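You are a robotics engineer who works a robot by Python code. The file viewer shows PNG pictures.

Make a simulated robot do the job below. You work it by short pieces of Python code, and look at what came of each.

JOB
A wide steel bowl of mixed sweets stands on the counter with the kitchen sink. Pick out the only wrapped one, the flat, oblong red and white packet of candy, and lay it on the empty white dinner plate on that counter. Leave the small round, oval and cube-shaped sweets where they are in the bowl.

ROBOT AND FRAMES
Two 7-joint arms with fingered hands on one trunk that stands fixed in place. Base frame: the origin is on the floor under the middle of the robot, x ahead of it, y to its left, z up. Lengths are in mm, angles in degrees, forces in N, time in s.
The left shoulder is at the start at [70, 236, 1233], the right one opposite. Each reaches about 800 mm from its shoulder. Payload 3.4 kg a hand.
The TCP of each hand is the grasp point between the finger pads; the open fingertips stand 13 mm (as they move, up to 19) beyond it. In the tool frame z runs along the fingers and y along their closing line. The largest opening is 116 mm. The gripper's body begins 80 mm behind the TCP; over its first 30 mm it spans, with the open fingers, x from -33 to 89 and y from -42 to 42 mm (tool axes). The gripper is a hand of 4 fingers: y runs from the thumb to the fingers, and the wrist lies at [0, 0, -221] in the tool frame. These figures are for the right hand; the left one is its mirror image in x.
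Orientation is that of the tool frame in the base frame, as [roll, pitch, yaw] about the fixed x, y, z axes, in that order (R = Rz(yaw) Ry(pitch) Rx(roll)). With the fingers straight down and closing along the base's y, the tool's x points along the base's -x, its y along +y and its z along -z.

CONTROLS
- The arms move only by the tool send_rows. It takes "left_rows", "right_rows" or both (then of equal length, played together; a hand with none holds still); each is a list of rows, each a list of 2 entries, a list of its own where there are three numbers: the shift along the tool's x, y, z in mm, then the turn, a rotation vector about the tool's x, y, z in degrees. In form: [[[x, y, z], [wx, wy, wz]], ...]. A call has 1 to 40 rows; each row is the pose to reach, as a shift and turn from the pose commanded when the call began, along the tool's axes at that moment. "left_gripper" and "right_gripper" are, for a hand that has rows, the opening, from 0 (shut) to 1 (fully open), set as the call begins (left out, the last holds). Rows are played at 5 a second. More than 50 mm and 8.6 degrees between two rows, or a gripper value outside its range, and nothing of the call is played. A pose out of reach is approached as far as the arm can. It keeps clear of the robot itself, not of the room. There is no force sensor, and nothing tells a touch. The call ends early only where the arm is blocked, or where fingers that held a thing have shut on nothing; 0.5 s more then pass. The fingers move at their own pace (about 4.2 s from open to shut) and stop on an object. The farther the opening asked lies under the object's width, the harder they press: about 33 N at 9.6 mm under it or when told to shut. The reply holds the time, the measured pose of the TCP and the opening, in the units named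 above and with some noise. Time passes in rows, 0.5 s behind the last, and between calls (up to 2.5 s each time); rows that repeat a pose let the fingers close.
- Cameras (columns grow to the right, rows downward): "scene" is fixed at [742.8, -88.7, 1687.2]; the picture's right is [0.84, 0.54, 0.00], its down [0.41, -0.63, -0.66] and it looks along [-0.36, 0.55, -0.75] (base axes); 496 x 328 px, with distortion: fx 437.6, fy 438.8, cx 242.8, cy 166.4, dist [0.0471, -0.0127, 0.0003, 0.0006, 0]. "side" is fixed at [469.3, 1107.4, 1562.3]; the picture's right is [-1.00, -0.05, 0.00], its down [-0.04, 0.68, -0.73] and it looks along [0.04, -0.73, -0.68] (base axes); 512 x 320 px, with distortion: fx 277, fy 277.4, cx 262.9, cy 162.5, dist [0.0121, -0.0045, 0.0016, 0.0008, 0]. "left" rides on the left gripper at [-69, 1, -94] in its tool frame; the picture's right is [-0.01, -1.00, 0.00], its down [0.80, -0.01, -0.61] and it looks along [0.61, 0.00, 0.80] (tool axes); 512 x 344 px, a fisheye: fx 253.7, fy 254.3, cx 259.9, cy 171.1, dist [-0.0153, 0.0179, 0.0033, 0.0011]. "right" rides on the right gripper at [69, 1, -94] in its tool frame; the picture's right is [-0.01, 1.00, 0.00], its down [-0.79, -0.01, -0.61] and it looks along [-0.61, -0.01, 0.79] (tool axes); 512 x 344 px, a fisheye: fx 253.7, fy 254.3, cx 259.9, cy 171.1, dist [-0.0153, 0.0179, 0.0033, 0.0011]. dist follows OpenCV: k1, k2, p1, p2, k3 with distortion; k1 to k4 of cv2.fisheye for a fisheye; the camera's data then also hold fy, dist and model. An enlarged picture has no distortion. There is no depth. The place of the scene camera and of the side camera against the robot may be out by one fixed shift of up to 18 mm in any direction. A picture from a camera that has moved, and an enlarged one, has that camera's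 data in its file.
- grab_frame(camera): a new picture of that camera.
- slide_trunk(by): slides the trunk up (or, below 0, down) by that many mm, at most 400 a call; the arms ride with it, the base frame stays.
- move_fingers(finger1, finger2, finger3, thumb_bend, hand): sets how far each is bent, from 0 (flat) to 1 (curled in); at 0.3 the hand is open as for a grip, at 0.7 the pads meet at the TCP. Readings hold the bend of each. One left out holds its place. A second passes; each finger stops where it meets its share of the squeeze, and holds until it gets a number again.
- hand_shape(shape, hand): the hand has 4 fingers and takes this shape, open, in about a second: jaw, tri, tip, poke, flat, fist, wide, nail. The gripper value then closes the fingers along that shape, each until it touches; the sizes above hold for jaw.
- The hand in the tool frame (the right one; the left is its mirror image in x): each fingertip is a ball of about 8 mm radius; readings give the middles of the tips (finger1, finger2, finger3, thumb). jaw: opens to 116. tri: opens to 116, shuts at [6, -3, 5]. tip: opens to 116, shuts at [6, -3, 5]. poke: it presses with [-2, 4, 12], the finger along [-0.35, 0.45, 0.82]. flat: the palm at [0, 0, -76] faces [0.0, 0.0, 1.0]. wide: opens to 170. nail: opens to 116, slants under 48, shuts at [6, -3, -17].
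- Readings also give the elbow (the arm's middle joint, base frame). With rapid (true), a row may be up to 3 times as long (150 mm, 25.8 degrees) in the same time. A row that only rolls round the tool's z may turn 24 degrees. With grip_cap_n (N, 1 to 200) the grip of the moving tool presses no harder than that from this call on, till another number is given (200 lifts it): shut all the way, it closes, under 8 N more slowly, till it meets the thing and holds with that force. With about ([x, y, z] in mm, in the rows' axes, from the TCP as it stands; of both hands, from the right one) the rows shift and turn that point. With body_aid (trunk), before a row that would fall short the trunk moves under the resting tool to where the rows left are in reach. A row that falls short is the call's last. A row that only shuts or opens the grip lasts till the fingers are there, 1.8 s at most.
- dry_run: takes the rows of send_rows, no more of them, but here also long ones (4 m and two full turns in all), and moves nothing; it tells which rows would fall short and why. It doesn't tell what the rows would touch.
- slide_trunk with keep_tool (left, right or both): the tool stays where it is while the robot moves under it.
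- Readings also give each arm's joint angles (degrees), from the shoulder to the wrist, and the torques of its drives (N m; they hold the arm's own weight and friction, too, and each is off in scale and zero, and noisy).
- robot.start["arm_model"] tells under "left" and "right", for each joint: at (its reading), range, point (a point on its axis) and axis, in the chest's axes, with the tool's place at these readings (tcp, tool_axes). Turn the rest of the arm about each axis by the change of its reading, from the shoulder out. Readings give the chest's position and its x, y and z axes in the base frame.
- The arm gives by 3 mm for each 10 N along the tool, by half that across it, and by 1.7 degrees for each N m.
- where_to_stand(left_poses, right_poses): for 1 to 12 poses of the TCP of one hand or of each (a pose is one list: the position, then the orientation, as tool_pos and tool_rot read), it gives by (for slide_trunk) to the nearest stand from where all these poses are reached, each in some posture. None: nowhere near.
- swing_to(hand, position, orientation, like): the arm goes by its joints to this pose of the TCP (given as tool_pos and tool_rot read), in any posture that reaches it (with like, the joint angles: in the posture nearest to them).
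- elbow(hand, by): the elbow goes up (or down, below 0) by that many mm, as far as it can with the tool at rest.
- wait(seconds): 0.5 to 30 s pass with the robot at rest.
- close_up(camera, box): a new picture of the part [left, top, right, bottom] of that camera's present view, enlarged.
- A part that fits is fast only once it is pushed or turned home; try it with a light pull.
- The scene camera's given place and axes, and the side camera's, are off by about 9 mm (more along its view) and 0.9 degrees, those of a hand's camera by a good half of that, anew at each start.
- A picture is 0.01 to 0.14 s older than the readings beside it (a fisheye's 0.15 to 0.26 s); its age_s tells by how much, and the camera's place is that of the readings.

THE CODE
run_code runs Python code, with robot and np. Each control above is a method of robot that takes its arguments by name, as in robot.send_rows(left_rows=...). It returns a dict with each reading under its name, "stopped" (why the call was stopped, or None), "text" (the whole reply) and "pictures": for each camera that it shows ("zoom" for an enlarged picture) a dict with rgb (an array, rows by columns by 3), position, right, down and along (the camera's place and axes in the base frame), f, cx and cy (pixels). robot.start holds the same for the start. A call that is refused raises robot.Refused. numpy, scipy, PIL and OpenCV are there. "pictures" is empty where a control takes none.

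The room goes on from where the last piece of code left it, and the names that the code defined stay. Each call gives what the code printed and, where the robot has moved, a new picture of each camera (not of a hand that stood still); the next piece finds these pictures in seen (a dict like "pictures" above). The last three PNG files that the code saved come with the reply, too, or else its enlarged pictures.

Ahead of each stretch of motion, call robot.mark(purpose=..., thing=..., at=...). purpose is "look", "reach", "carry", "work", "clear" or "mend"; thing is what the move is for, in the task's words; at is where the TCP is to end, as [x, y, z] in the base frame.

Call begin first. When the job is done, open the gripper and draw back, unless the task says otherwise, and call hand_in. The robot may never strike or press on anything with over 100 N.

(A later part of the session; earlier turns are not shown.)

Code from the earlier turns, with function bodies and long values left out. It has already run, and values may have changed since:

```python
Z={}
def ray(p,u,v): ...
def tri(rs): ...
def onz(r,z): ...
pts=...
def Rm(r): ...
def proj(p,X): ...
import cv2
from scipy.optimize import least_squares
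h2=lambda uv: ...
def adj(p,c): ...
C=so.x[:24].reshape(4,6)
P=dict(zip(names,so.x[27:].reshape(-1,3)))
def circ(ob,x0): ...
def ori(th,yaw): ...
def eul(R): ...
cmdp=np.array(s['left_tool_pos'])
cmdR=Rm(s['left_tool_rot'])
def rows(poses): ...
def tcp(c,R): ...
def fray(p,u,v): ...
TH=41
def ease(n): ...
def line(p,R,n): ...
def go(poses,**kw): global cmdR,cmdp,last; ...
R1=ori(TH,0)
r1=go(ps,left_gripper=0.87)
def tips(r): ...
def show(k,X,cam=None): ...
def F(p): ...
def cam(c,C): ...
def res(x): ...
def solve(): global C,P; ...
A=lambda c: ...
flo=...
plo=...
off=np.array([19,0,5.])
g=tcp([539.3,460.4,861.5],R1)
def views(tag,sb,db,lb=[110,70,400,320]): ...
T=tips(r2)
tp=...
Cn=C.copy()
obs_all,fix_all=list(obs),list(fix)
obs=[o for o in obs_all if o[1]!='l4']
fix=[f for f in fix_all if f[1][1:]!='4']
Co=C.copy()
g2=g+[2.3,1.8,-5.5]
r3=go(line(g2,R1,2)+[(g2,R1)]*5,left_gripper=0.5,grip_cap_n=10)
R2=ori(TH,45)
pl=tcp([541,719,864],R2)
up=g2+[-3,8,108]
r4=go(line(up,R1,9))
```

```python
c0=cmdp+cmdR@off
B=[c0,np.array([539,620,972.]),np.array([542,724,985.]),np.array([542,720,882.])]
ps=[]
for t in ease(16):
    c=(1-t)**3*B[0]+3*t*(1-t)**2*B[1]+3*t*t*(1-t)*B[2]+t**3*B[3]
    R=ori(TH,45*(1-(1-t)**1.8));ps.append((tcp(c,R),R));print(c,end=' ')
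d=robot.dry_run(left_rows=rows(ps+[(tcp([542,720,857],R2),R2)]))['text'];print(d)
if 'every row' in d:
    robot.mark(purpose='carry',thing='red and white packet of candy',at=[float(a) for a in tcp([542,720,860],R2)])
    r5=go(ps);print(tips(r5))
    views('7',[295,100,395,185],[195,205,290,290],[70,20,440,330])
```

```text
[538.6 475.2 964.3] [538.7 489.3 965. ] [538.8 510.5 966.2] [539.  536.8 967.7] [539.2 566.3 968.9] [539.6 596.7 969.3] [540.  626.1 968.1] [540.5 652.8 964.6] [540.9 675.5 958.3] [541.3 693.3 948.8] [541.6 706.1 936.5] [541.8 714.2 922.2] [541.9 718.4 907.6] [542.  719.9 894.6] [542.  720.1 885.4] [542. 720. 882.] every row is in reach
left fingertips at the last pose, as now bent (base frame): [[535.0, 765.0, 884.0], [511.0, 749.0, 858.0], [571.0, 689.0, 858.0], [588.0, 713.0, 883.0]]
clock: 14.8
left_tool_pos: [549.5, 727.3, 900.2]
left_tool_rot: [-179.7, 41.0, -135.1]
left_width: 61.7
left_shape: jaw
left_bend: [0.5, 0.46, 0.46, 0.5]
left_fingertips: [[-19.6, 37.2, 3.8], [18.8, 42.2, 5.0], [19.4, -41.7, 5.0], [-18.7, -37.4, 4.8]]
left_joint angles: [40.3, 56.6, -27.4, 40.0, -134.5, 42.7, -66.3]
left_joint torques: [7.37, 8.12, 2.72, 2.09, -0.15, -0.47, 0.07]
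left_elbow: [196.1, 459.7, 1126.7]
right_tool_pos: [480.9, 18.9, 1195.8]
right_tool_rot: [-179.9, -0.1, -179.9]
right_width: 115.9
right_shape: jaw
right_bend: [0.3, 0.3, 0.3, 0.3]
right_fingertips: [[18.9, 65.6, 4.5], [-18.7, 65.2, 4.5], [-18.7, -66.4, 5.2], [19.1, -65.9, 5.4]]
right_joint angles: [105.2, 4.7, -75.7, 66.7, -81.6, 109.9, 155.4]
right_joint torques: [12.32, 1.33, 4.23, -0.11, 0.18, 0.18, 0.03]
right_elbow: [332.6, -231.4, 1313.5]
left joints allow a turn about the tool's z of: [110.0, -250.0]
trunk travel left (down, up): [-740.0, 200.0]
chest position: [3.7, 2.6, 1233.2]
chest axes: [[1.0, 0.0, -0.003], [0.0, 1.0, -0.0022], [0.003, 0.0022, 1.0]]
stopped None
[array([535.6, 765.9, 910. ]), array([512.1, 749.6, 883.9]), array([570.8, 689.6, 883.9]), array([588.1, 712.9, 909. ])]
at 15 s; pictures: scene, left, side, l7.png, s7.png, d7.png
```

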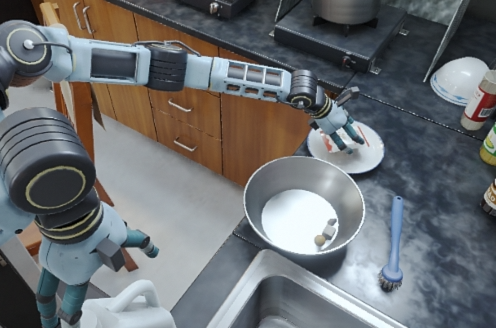

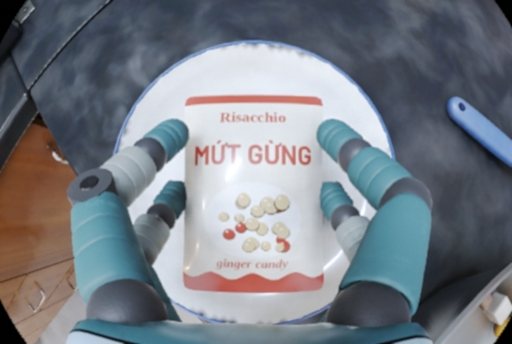

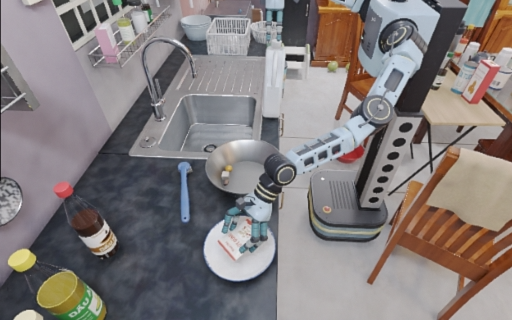

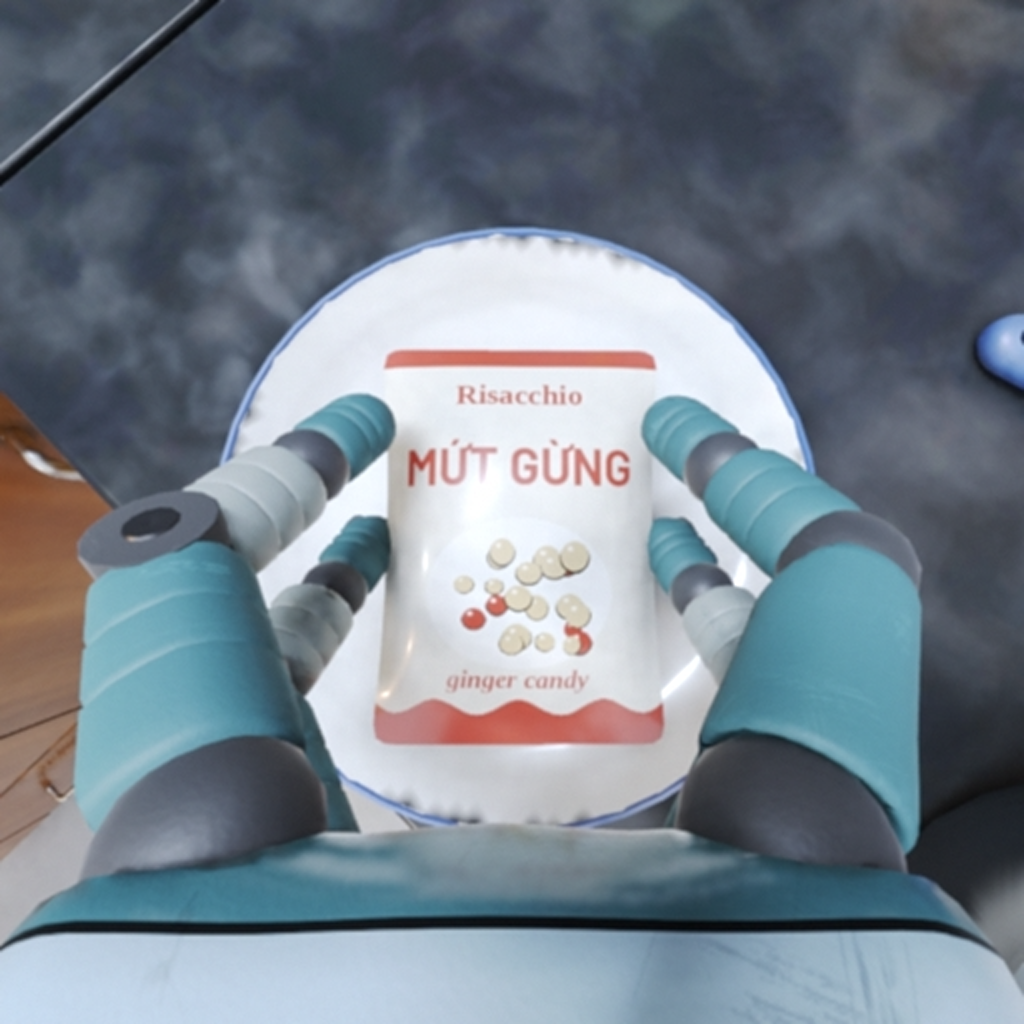

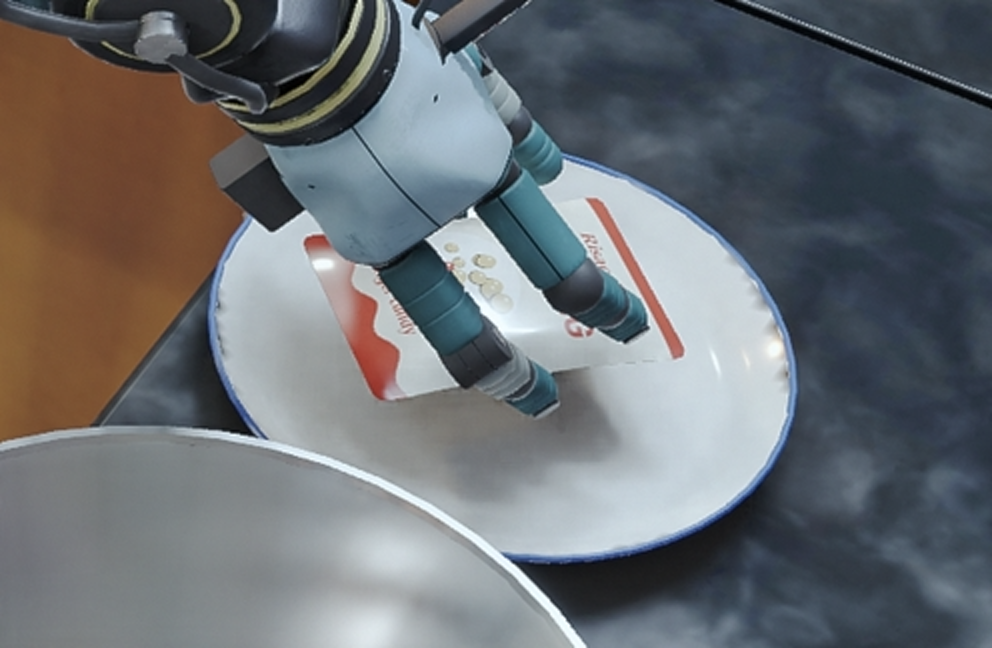

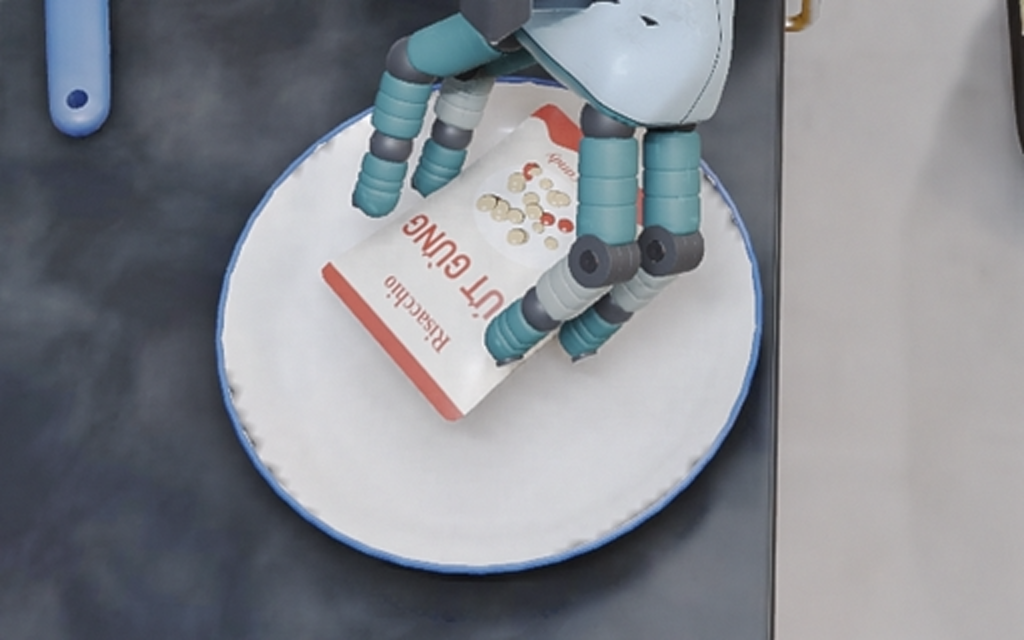

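```python
q={'A':[(376,402),(550,102),(665,744)],'C':[(598,196),(454,423),(386,350)],'D':[(686,357),(319,270),(655,351)]}
for CC in (Co,Cn):
    C=CC
    Q={k:tri([ray(cam(c,CC),*h2(uv)) for c,uv in zip(('s7','d7'),v)]) for k,v in q.items()}
    print(Q,(Q['A'][0]+Q['C'][0])/2)
    print('plate',circ({k:plo[k] for k in ('sp','dp')},[540,650,870,90])[0],'floor',circ({k:flo[k] for k in ('s2','d2')},[540,450,860,80])[0])
C=Co
# counter height by matching its texture in both fixed cameras
Z['s8']=robot.close_up(camera='scene',box=[360,120,470,220])['pictures']['zoom']
Z['d8']=robot.close_up(camera='side',box=[110,200,230,310])['pictures']['zoom']
def ortho(c,z):
    xs,ys=np.meshgrid(np.arange(660,760.),np.arange(680,800.));p=A(c)
    d=np.stack([xs,ys,np.full_like(xs,z)],-1)-p['position'];w=d@p['along']
    g_=cv2.remap(Z[c]['rgb'].mean(2).astype('f4'),(p['cx']+p['f']*(d@p['right'])/w).astype('f4'),(p['cy']+p['f']*(d@p['down'])/w).astype('f4'),cv2.INTER_LINEAR)
    return cv2.GaussianBlur(g_,(0,0),1)-cv2.GaussianBlur(g_,(0,0),10)
for z in range(838,858,2):
    m=cv2.matchTemplate(ortho('s8',z),ortho('d8',z)[:,6:-6],cv2.TM_CCOEFF_NORMED);print(z,round(float(m.max()),3),m.argmax()-6)
```

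```text
{'A': (array([528.7, 653.1, 890.1]), [np.float64(0.13160338954859976), np.float64(0.13160338954856668)]), 'C': (array([549.8, 784.5, 889.7]), [np.float64(0.572659934043051), np.float64(0.5726599340428022)]), 'D': (array([605.3, 729.3, 888.9]), [np.float64(0.14630601558566508), np.float64(0.14630601558539966)])} [539.3 718.8 889.9]
plate [544.7 725.2 865.9  99.7] floor [552.9 460.7 850.7  88.2]
{'A': (array([533.7, 653.5, 885.2]), [np.float64(0.36132944228793296), np.float64(0.3613294422880662)]), 'C': (array([555. , 785.6, 884.7]), [np.float64(0.052379991195430825), np.float64(0.05237999119530418)]), 'D': (array([610.9, 730.1, 885. ]), [np.float64(0.3098667604944662), np.float64(0.30986676049428924)])} [544.4 719.6 884.9]
plate [550.2 726.2 860.6 100.2] floor [558.9 460.2 845.5  88.9]
838 0.439 -2
840 0.655 -1
842 0.835 0
844 0.85 0
846 0.683 1
848 0.461 2
850 0.261 3
852 0.129 4
854 0.077 4
856 0.077 4
at 15 s; pictures: 081_zoom.png, 082_zoom.png
```

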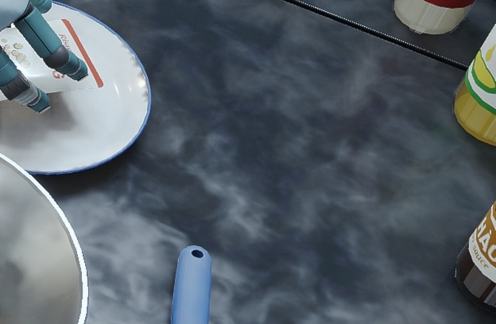

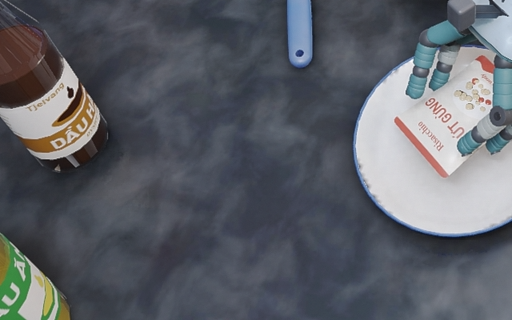

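```python
pl=cmdp+[2.5,2.5,-25]
ps=line(pl,R2,5)
d=robot.dry_run(left_rows=rows(ps))['text'];print(d)
if 'every row' in d:
    robot.mark(purpose='carry',thing='red and white packet of candy',at=[float(a) for a in pl])
    r6=go(ps);print(tips(r6))
    views('9',[295,100,395,185],[195,205,290,290],[70,20,440,330])
```

```text
every row is in reach
left fingertips at the last pose, as now bent (base frame): [[538.0, 767.0, 884.0], [514.0, 751.0, 858.0], [574.0, 692.0, 858.0], [590.0, 716.0, 883.0]]
clock: 16.1
left_tool_pos: [552.7, 729.5, 876.1]
left_tool_rot: [-179.7, 40.9, -135.0]
left_width: 61.7
left_shape: jaw
left_bend: [0.5, 0.46, 0.46, 0.5]
left_fingertips: [[-19.6, 37.2, 3.8], [18.8, 42.2, 5.0], [19.4, -41.7, 5.0], [-18.7, -37.4, 4.8]]
left_joint angles: [45.0, 51.9, -28.4, 29.4, -134.1, 38.1, -72.1]
left_joint torques: [8.43, 6.72, 1.79, 2.07, -0.17, -0.63, 0.01]
left_elbow: [212.4, 441.8, 1124.4]
right_tool_pos: [481.1, 18.9, 1195.8]
right_tool_rot: [-179.9, -0.1, -179.9]
right_width: 115.9
right_shape: jaw
right_bend: [0.3, 0.3, 0.3, 0.3]
right_fingertips: [[18.9, 65.6, 4.5], [-18.7, 65.2, 4.5], [-18.7, -66.4, 5.2], [19.1, -65.9, 5.4]]
right_joint angles: [105.2, 4.7, -75.7, 66.8, -81.6, 109.9, 155.5]
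right_joint torques: [12.36, 1.87, 4.07, -0.44, 0.17, 0.18, 0.05]
right_elbow: [332.6, -231.4, 1313.5]
left joints allow a turn about the tool's z of: [100.0, -250.0]
trunk travel left (down, up): [-740.0, 200.0]
chest position: [3.9, 2.6, 1233.2]
chest axes: [[1.0, 0.0, -0.0032], [0.0, 1.0, -0.0022], [0.0032, 0.0022, 1.0]]
stopped None
[array([538.7, 768.1, 885.9]), array([515.2, 751.7, 859.8]), array([574. , 691.8, 859.8]), array([591.3, 715.2, 884.9])]
at 16 s; pictures: scene, left, side, l9.png, s9.png, d9.png
```

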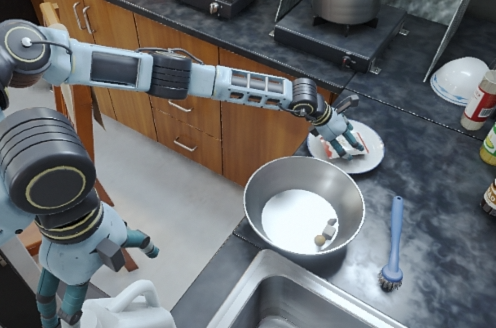

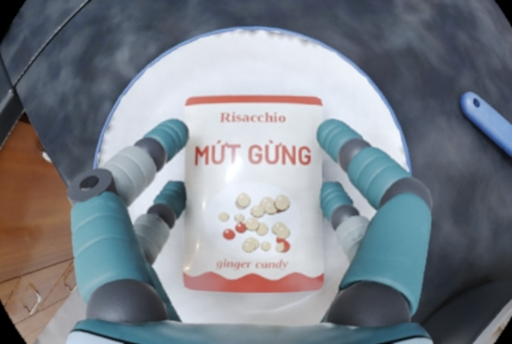

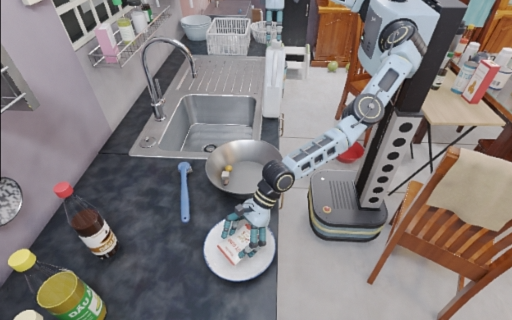

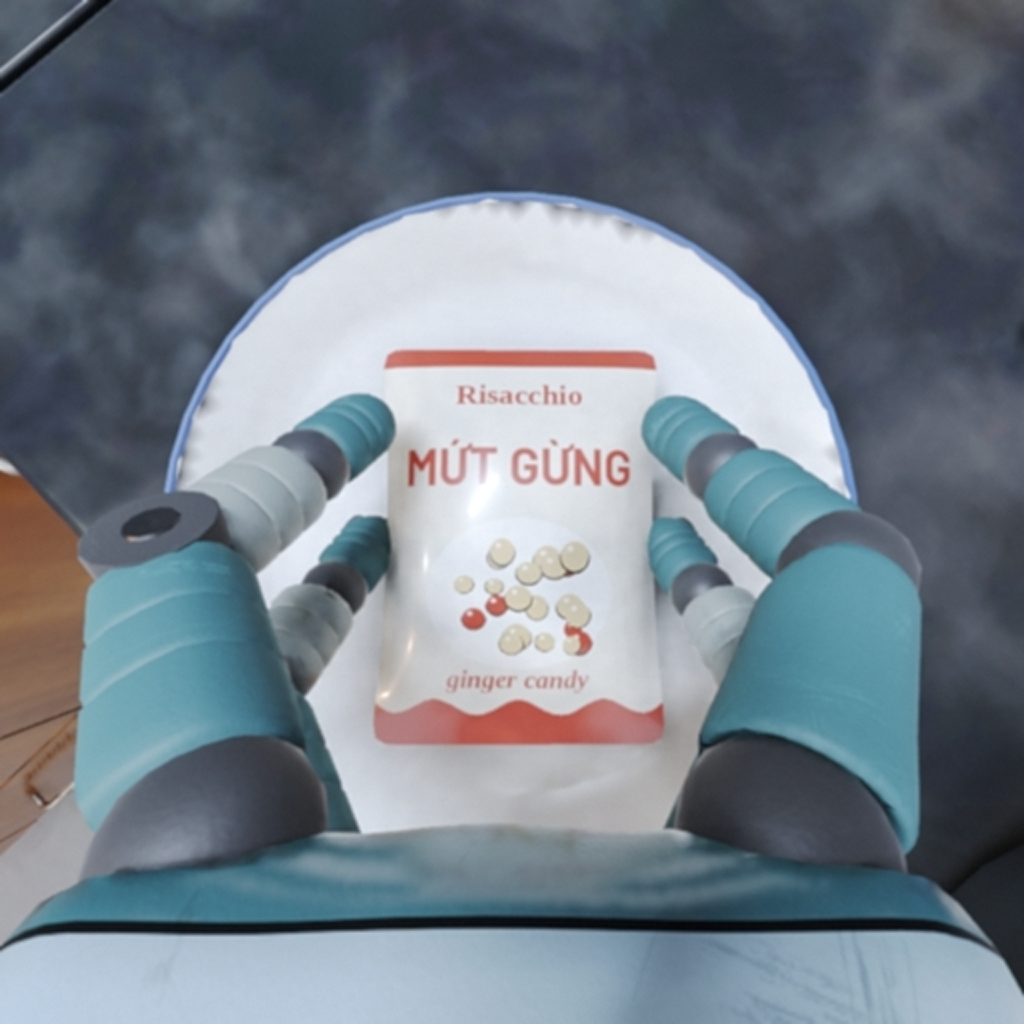

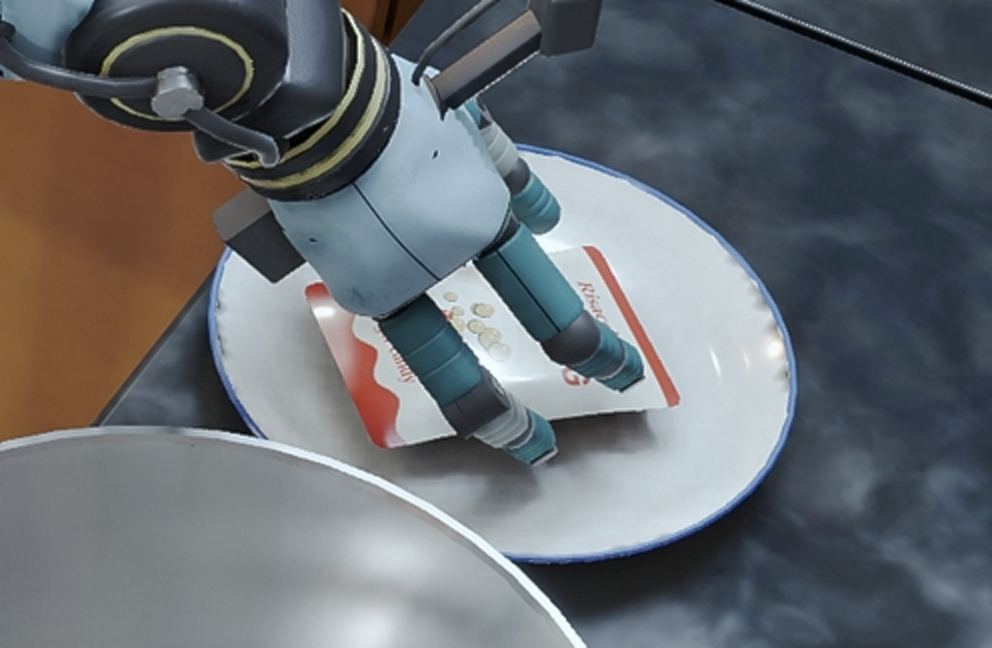

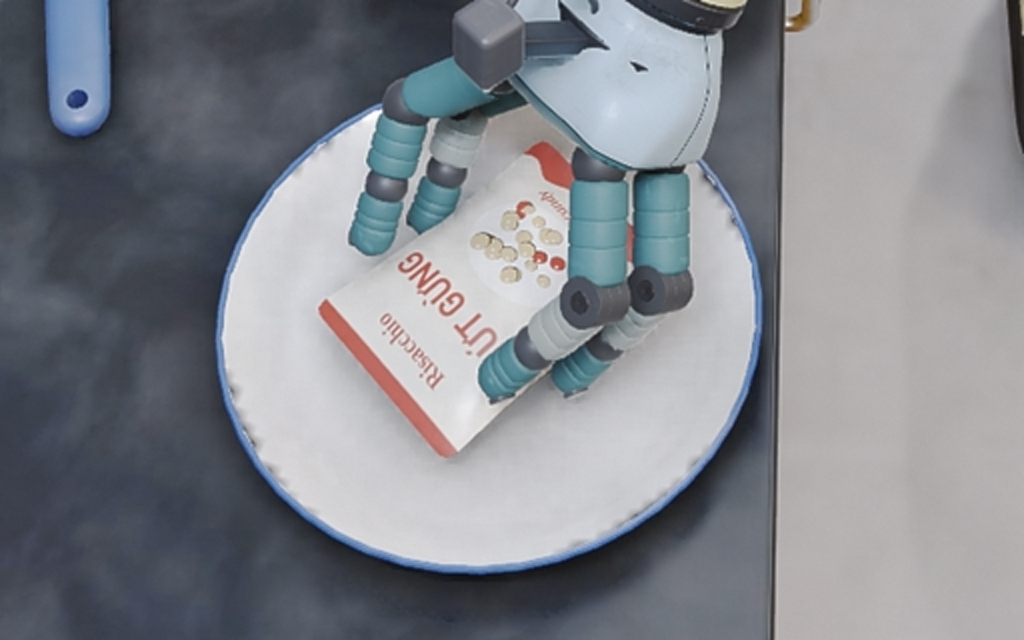

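```python
pl=cmdp+[0,0,-2.5]
robot.mark(purpose='carry',thing='red and white packet of candy',at=[float(a) for a in pl])
r7=go([(pl,R2)])
if not r7['stopped']:
    out=pl+[-65,-65,150]
    robot.mark(purpose='clear',thing='red and white packet of candy',at=[float(a) for a in out])
    ps=[(pl,R2)]*2+[((1-t)**2*pl+2*t*(1-t)*(pl+[-10,-10,75])+t*t*out,R2) for t in ease(9)]
    r8=go(ps,left_gripper=0.8)
    views('10',[235,105,395,265],[180,130,300,290],[70,20,440,330])
```

```text
clock: 16.8
left_tool_pos: [552.4, 729.3, 872.4]
left_tool_rot: [-179.7, 41.0, -135.1]
left_width: 61.7
left_shape: jaw
left_bend: [0.5, 0.46, 0.46, 0.5]
left_fingertips: [[-19.6, 37.2, 3.8], [18.8, 42.2, 5.0], [19.4, -41.7, 5.0], [-18.7, -37.4, 4.8]]
left_joint angles: [44.9, 51.4, -28.5, 28.6, -134.0, 37.4, -72.4]
left_joint torques: [7.97, 7.34, 1.66, 2.18, -0.14, -0.49, 0.04]
left_elbow: [215.6, 440.9, 1121.4]
right_tool_pos: [481.1, 18.9, 1195.7]
right_tool_rot: [-179.9, -0.1, -179.9]
right_width: 115.9
right_shape: jaw
right_bend: [0.3, 0.3, 0.3, 0.3]
right_fingertips: [[18.9, 65.6, 4.5], [-18.7, 65.2, 4.5], [-18.7, -66.4, 5.2], [19.1, -65.9, 5.4]]
right_joint angles: [105.2, 4.7, -75.7, 66.7, -81.6, 109.9, 155.4]
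right_joint torques: [12.4, 0.95, 3.53, -0.33, 0.19, 0.23, 0.02]
right_elbow: [332.6, -231.4, 1313.5]
left joints allow a turn about the tool's z of: [100.0, -250.0]
trunk travel left (down, up): [-740.0, 200.0]
chest position: [3.9, 2.6, 1233.1]
chest axes: [[1.0, 0.0, -0.0032], [0.0, 1.0, -0.0022], [0.0032, 0.0022, 1.0]]
stopped None
clock: 20.7
left_tool_pos: [485.7, 663.3, 1020.8]
left_tool_rot: [-179.9, 41.0, -134.8]
left_width: 91.7
left_shape: jaw
left_bend: [0.38, 0.38, 0.38, 0.38]
left_fingertips: [[-18.9, 53.6, 3.5], [18.8, 53.9, 5.3], [19.4, -53.4, 5.8], [-19.2, -53.9, 5.0]]
left_joint angles: [8.0, 100.2, -25.0, 89.9, -115.9, 45.8, -30.1]
left_joint torques: [4.5, 10.05, 4.23, -0.97, -0.24, -0.28, 0.04]
left_elbow: [92.4, 505.5, 1275.1]
right_tool_pos: [480.9, 18.8, 1195.8]
right_tool_rot: [-179.9, -0.1, -179.9]
right_width: 115.9
right_shape: jaw
right_bend: [0.3, 0.3, 0.3, 0.3]
right_fingertips: [[18.9, 65.6, 4.5], [-18.7, 65.2, 4.5], [-18.7, -66.4, 5.2], [19.1, -65.9, 5.4]]
right_joint angles: [105.2, 4.6, -75.8, 66.5, -81.6, 109.9, 155.3]
right_joint torques: [12.42, 1.42, 3.87, 0.06, 0.13, 0.2, -0.02]
right_elbow: [331.5, -233.3, 1312.2]
left joints allow a turn about the tool's z of: [160.0, -200.0]
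trunk travel left (down, up): [-740.0, 200.0]
chest position: [2.5, 2.7, 1232.9]
chest axes: [[1.0, 0.0, -0.0025], [0.0, 1.0, -0.0021], [0.0025, 0.0021, 1.0]]
stopped None
at 21 s; pictures: scene, left, side, l10.png, s10.png, d10.png
```

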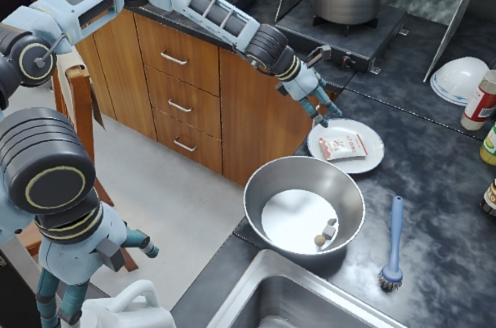

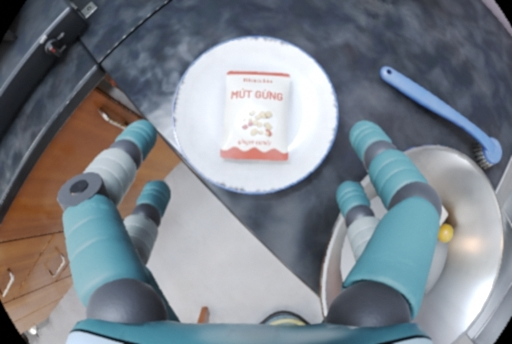

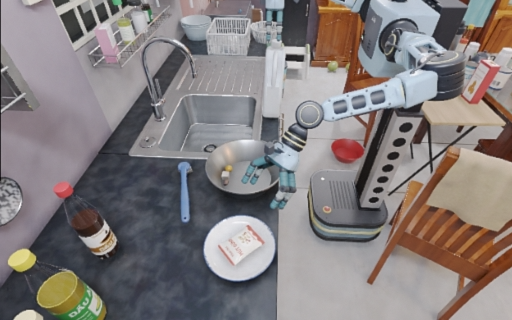

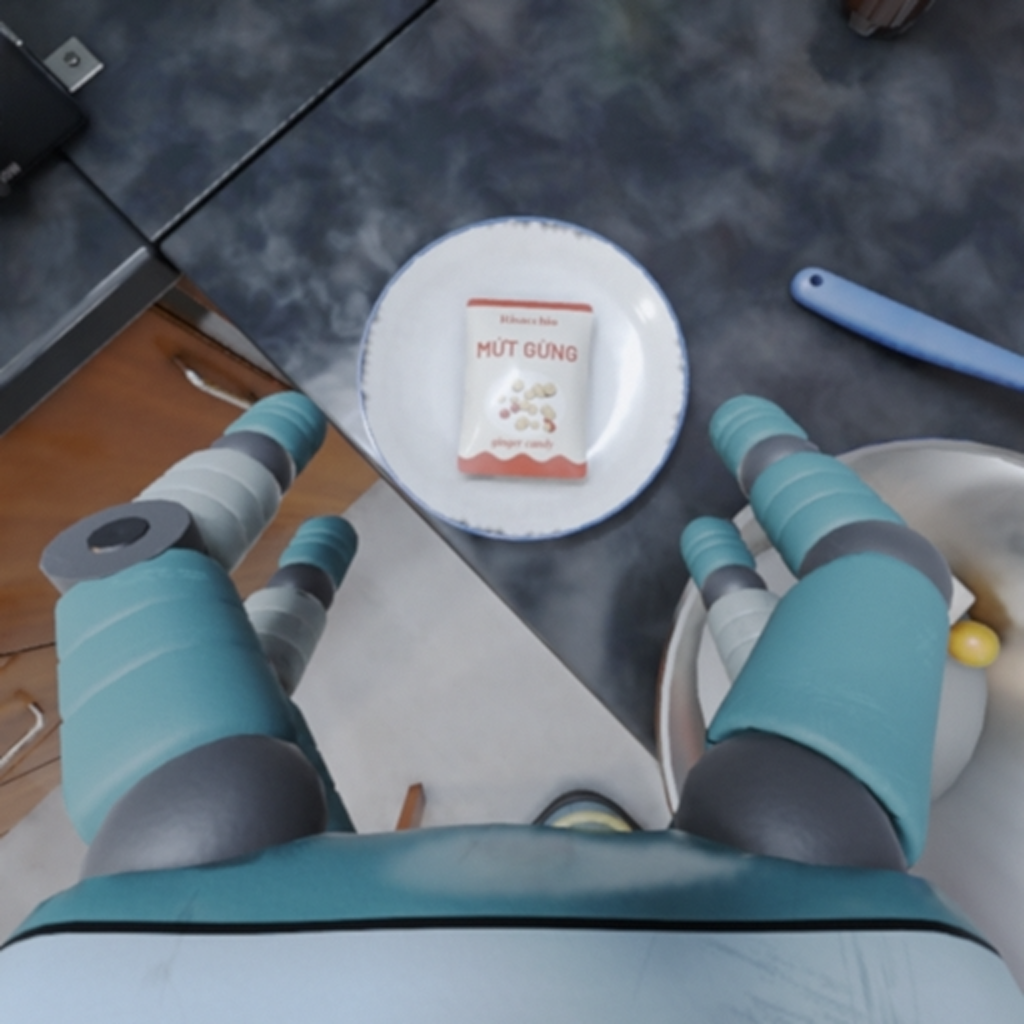

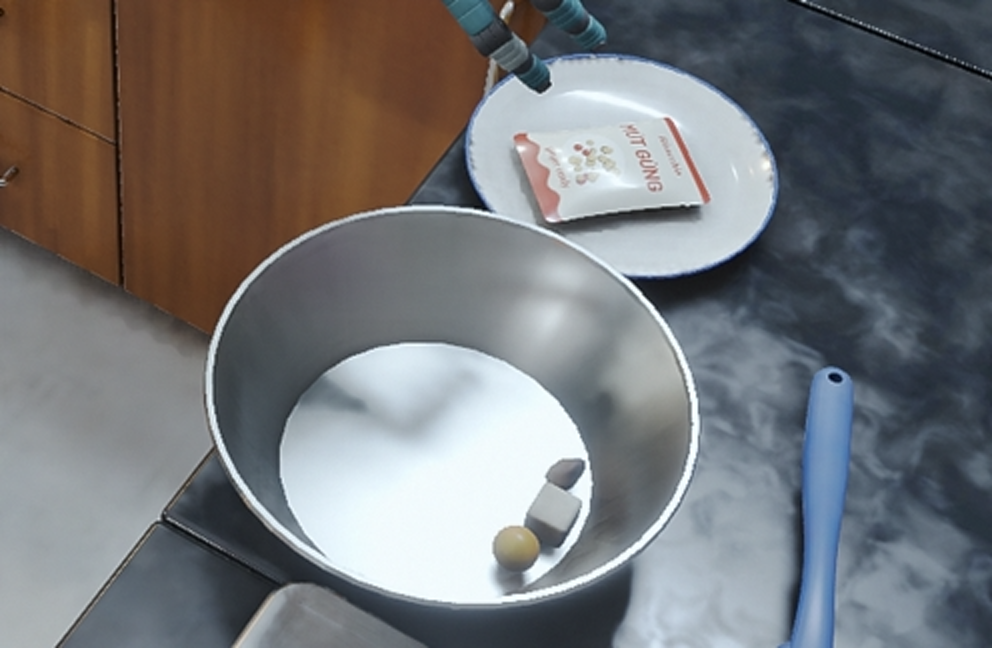

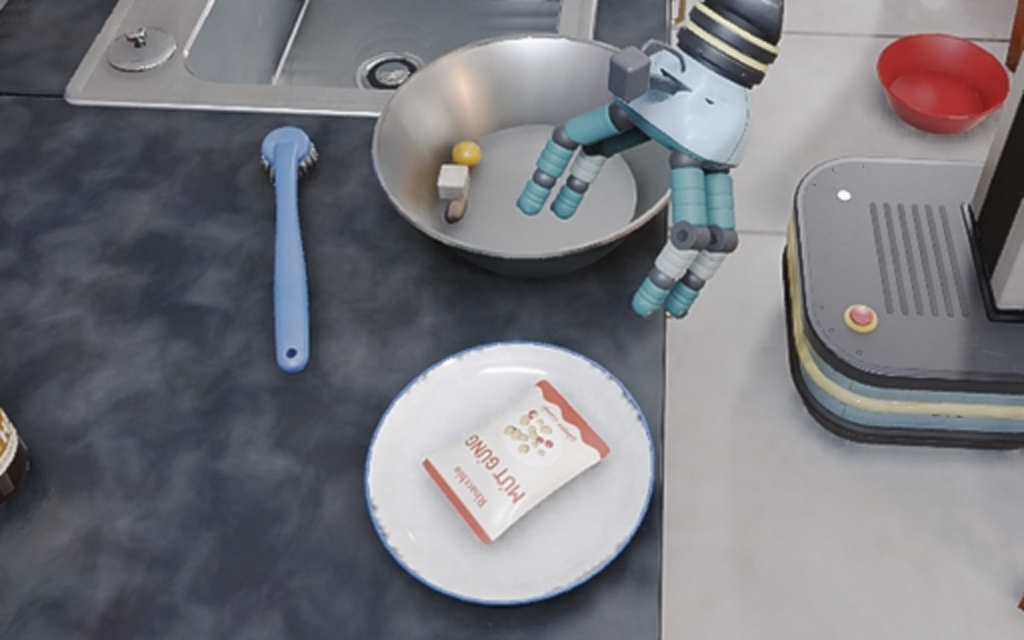

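Request:
hand_in()

```text
Handed in.
```

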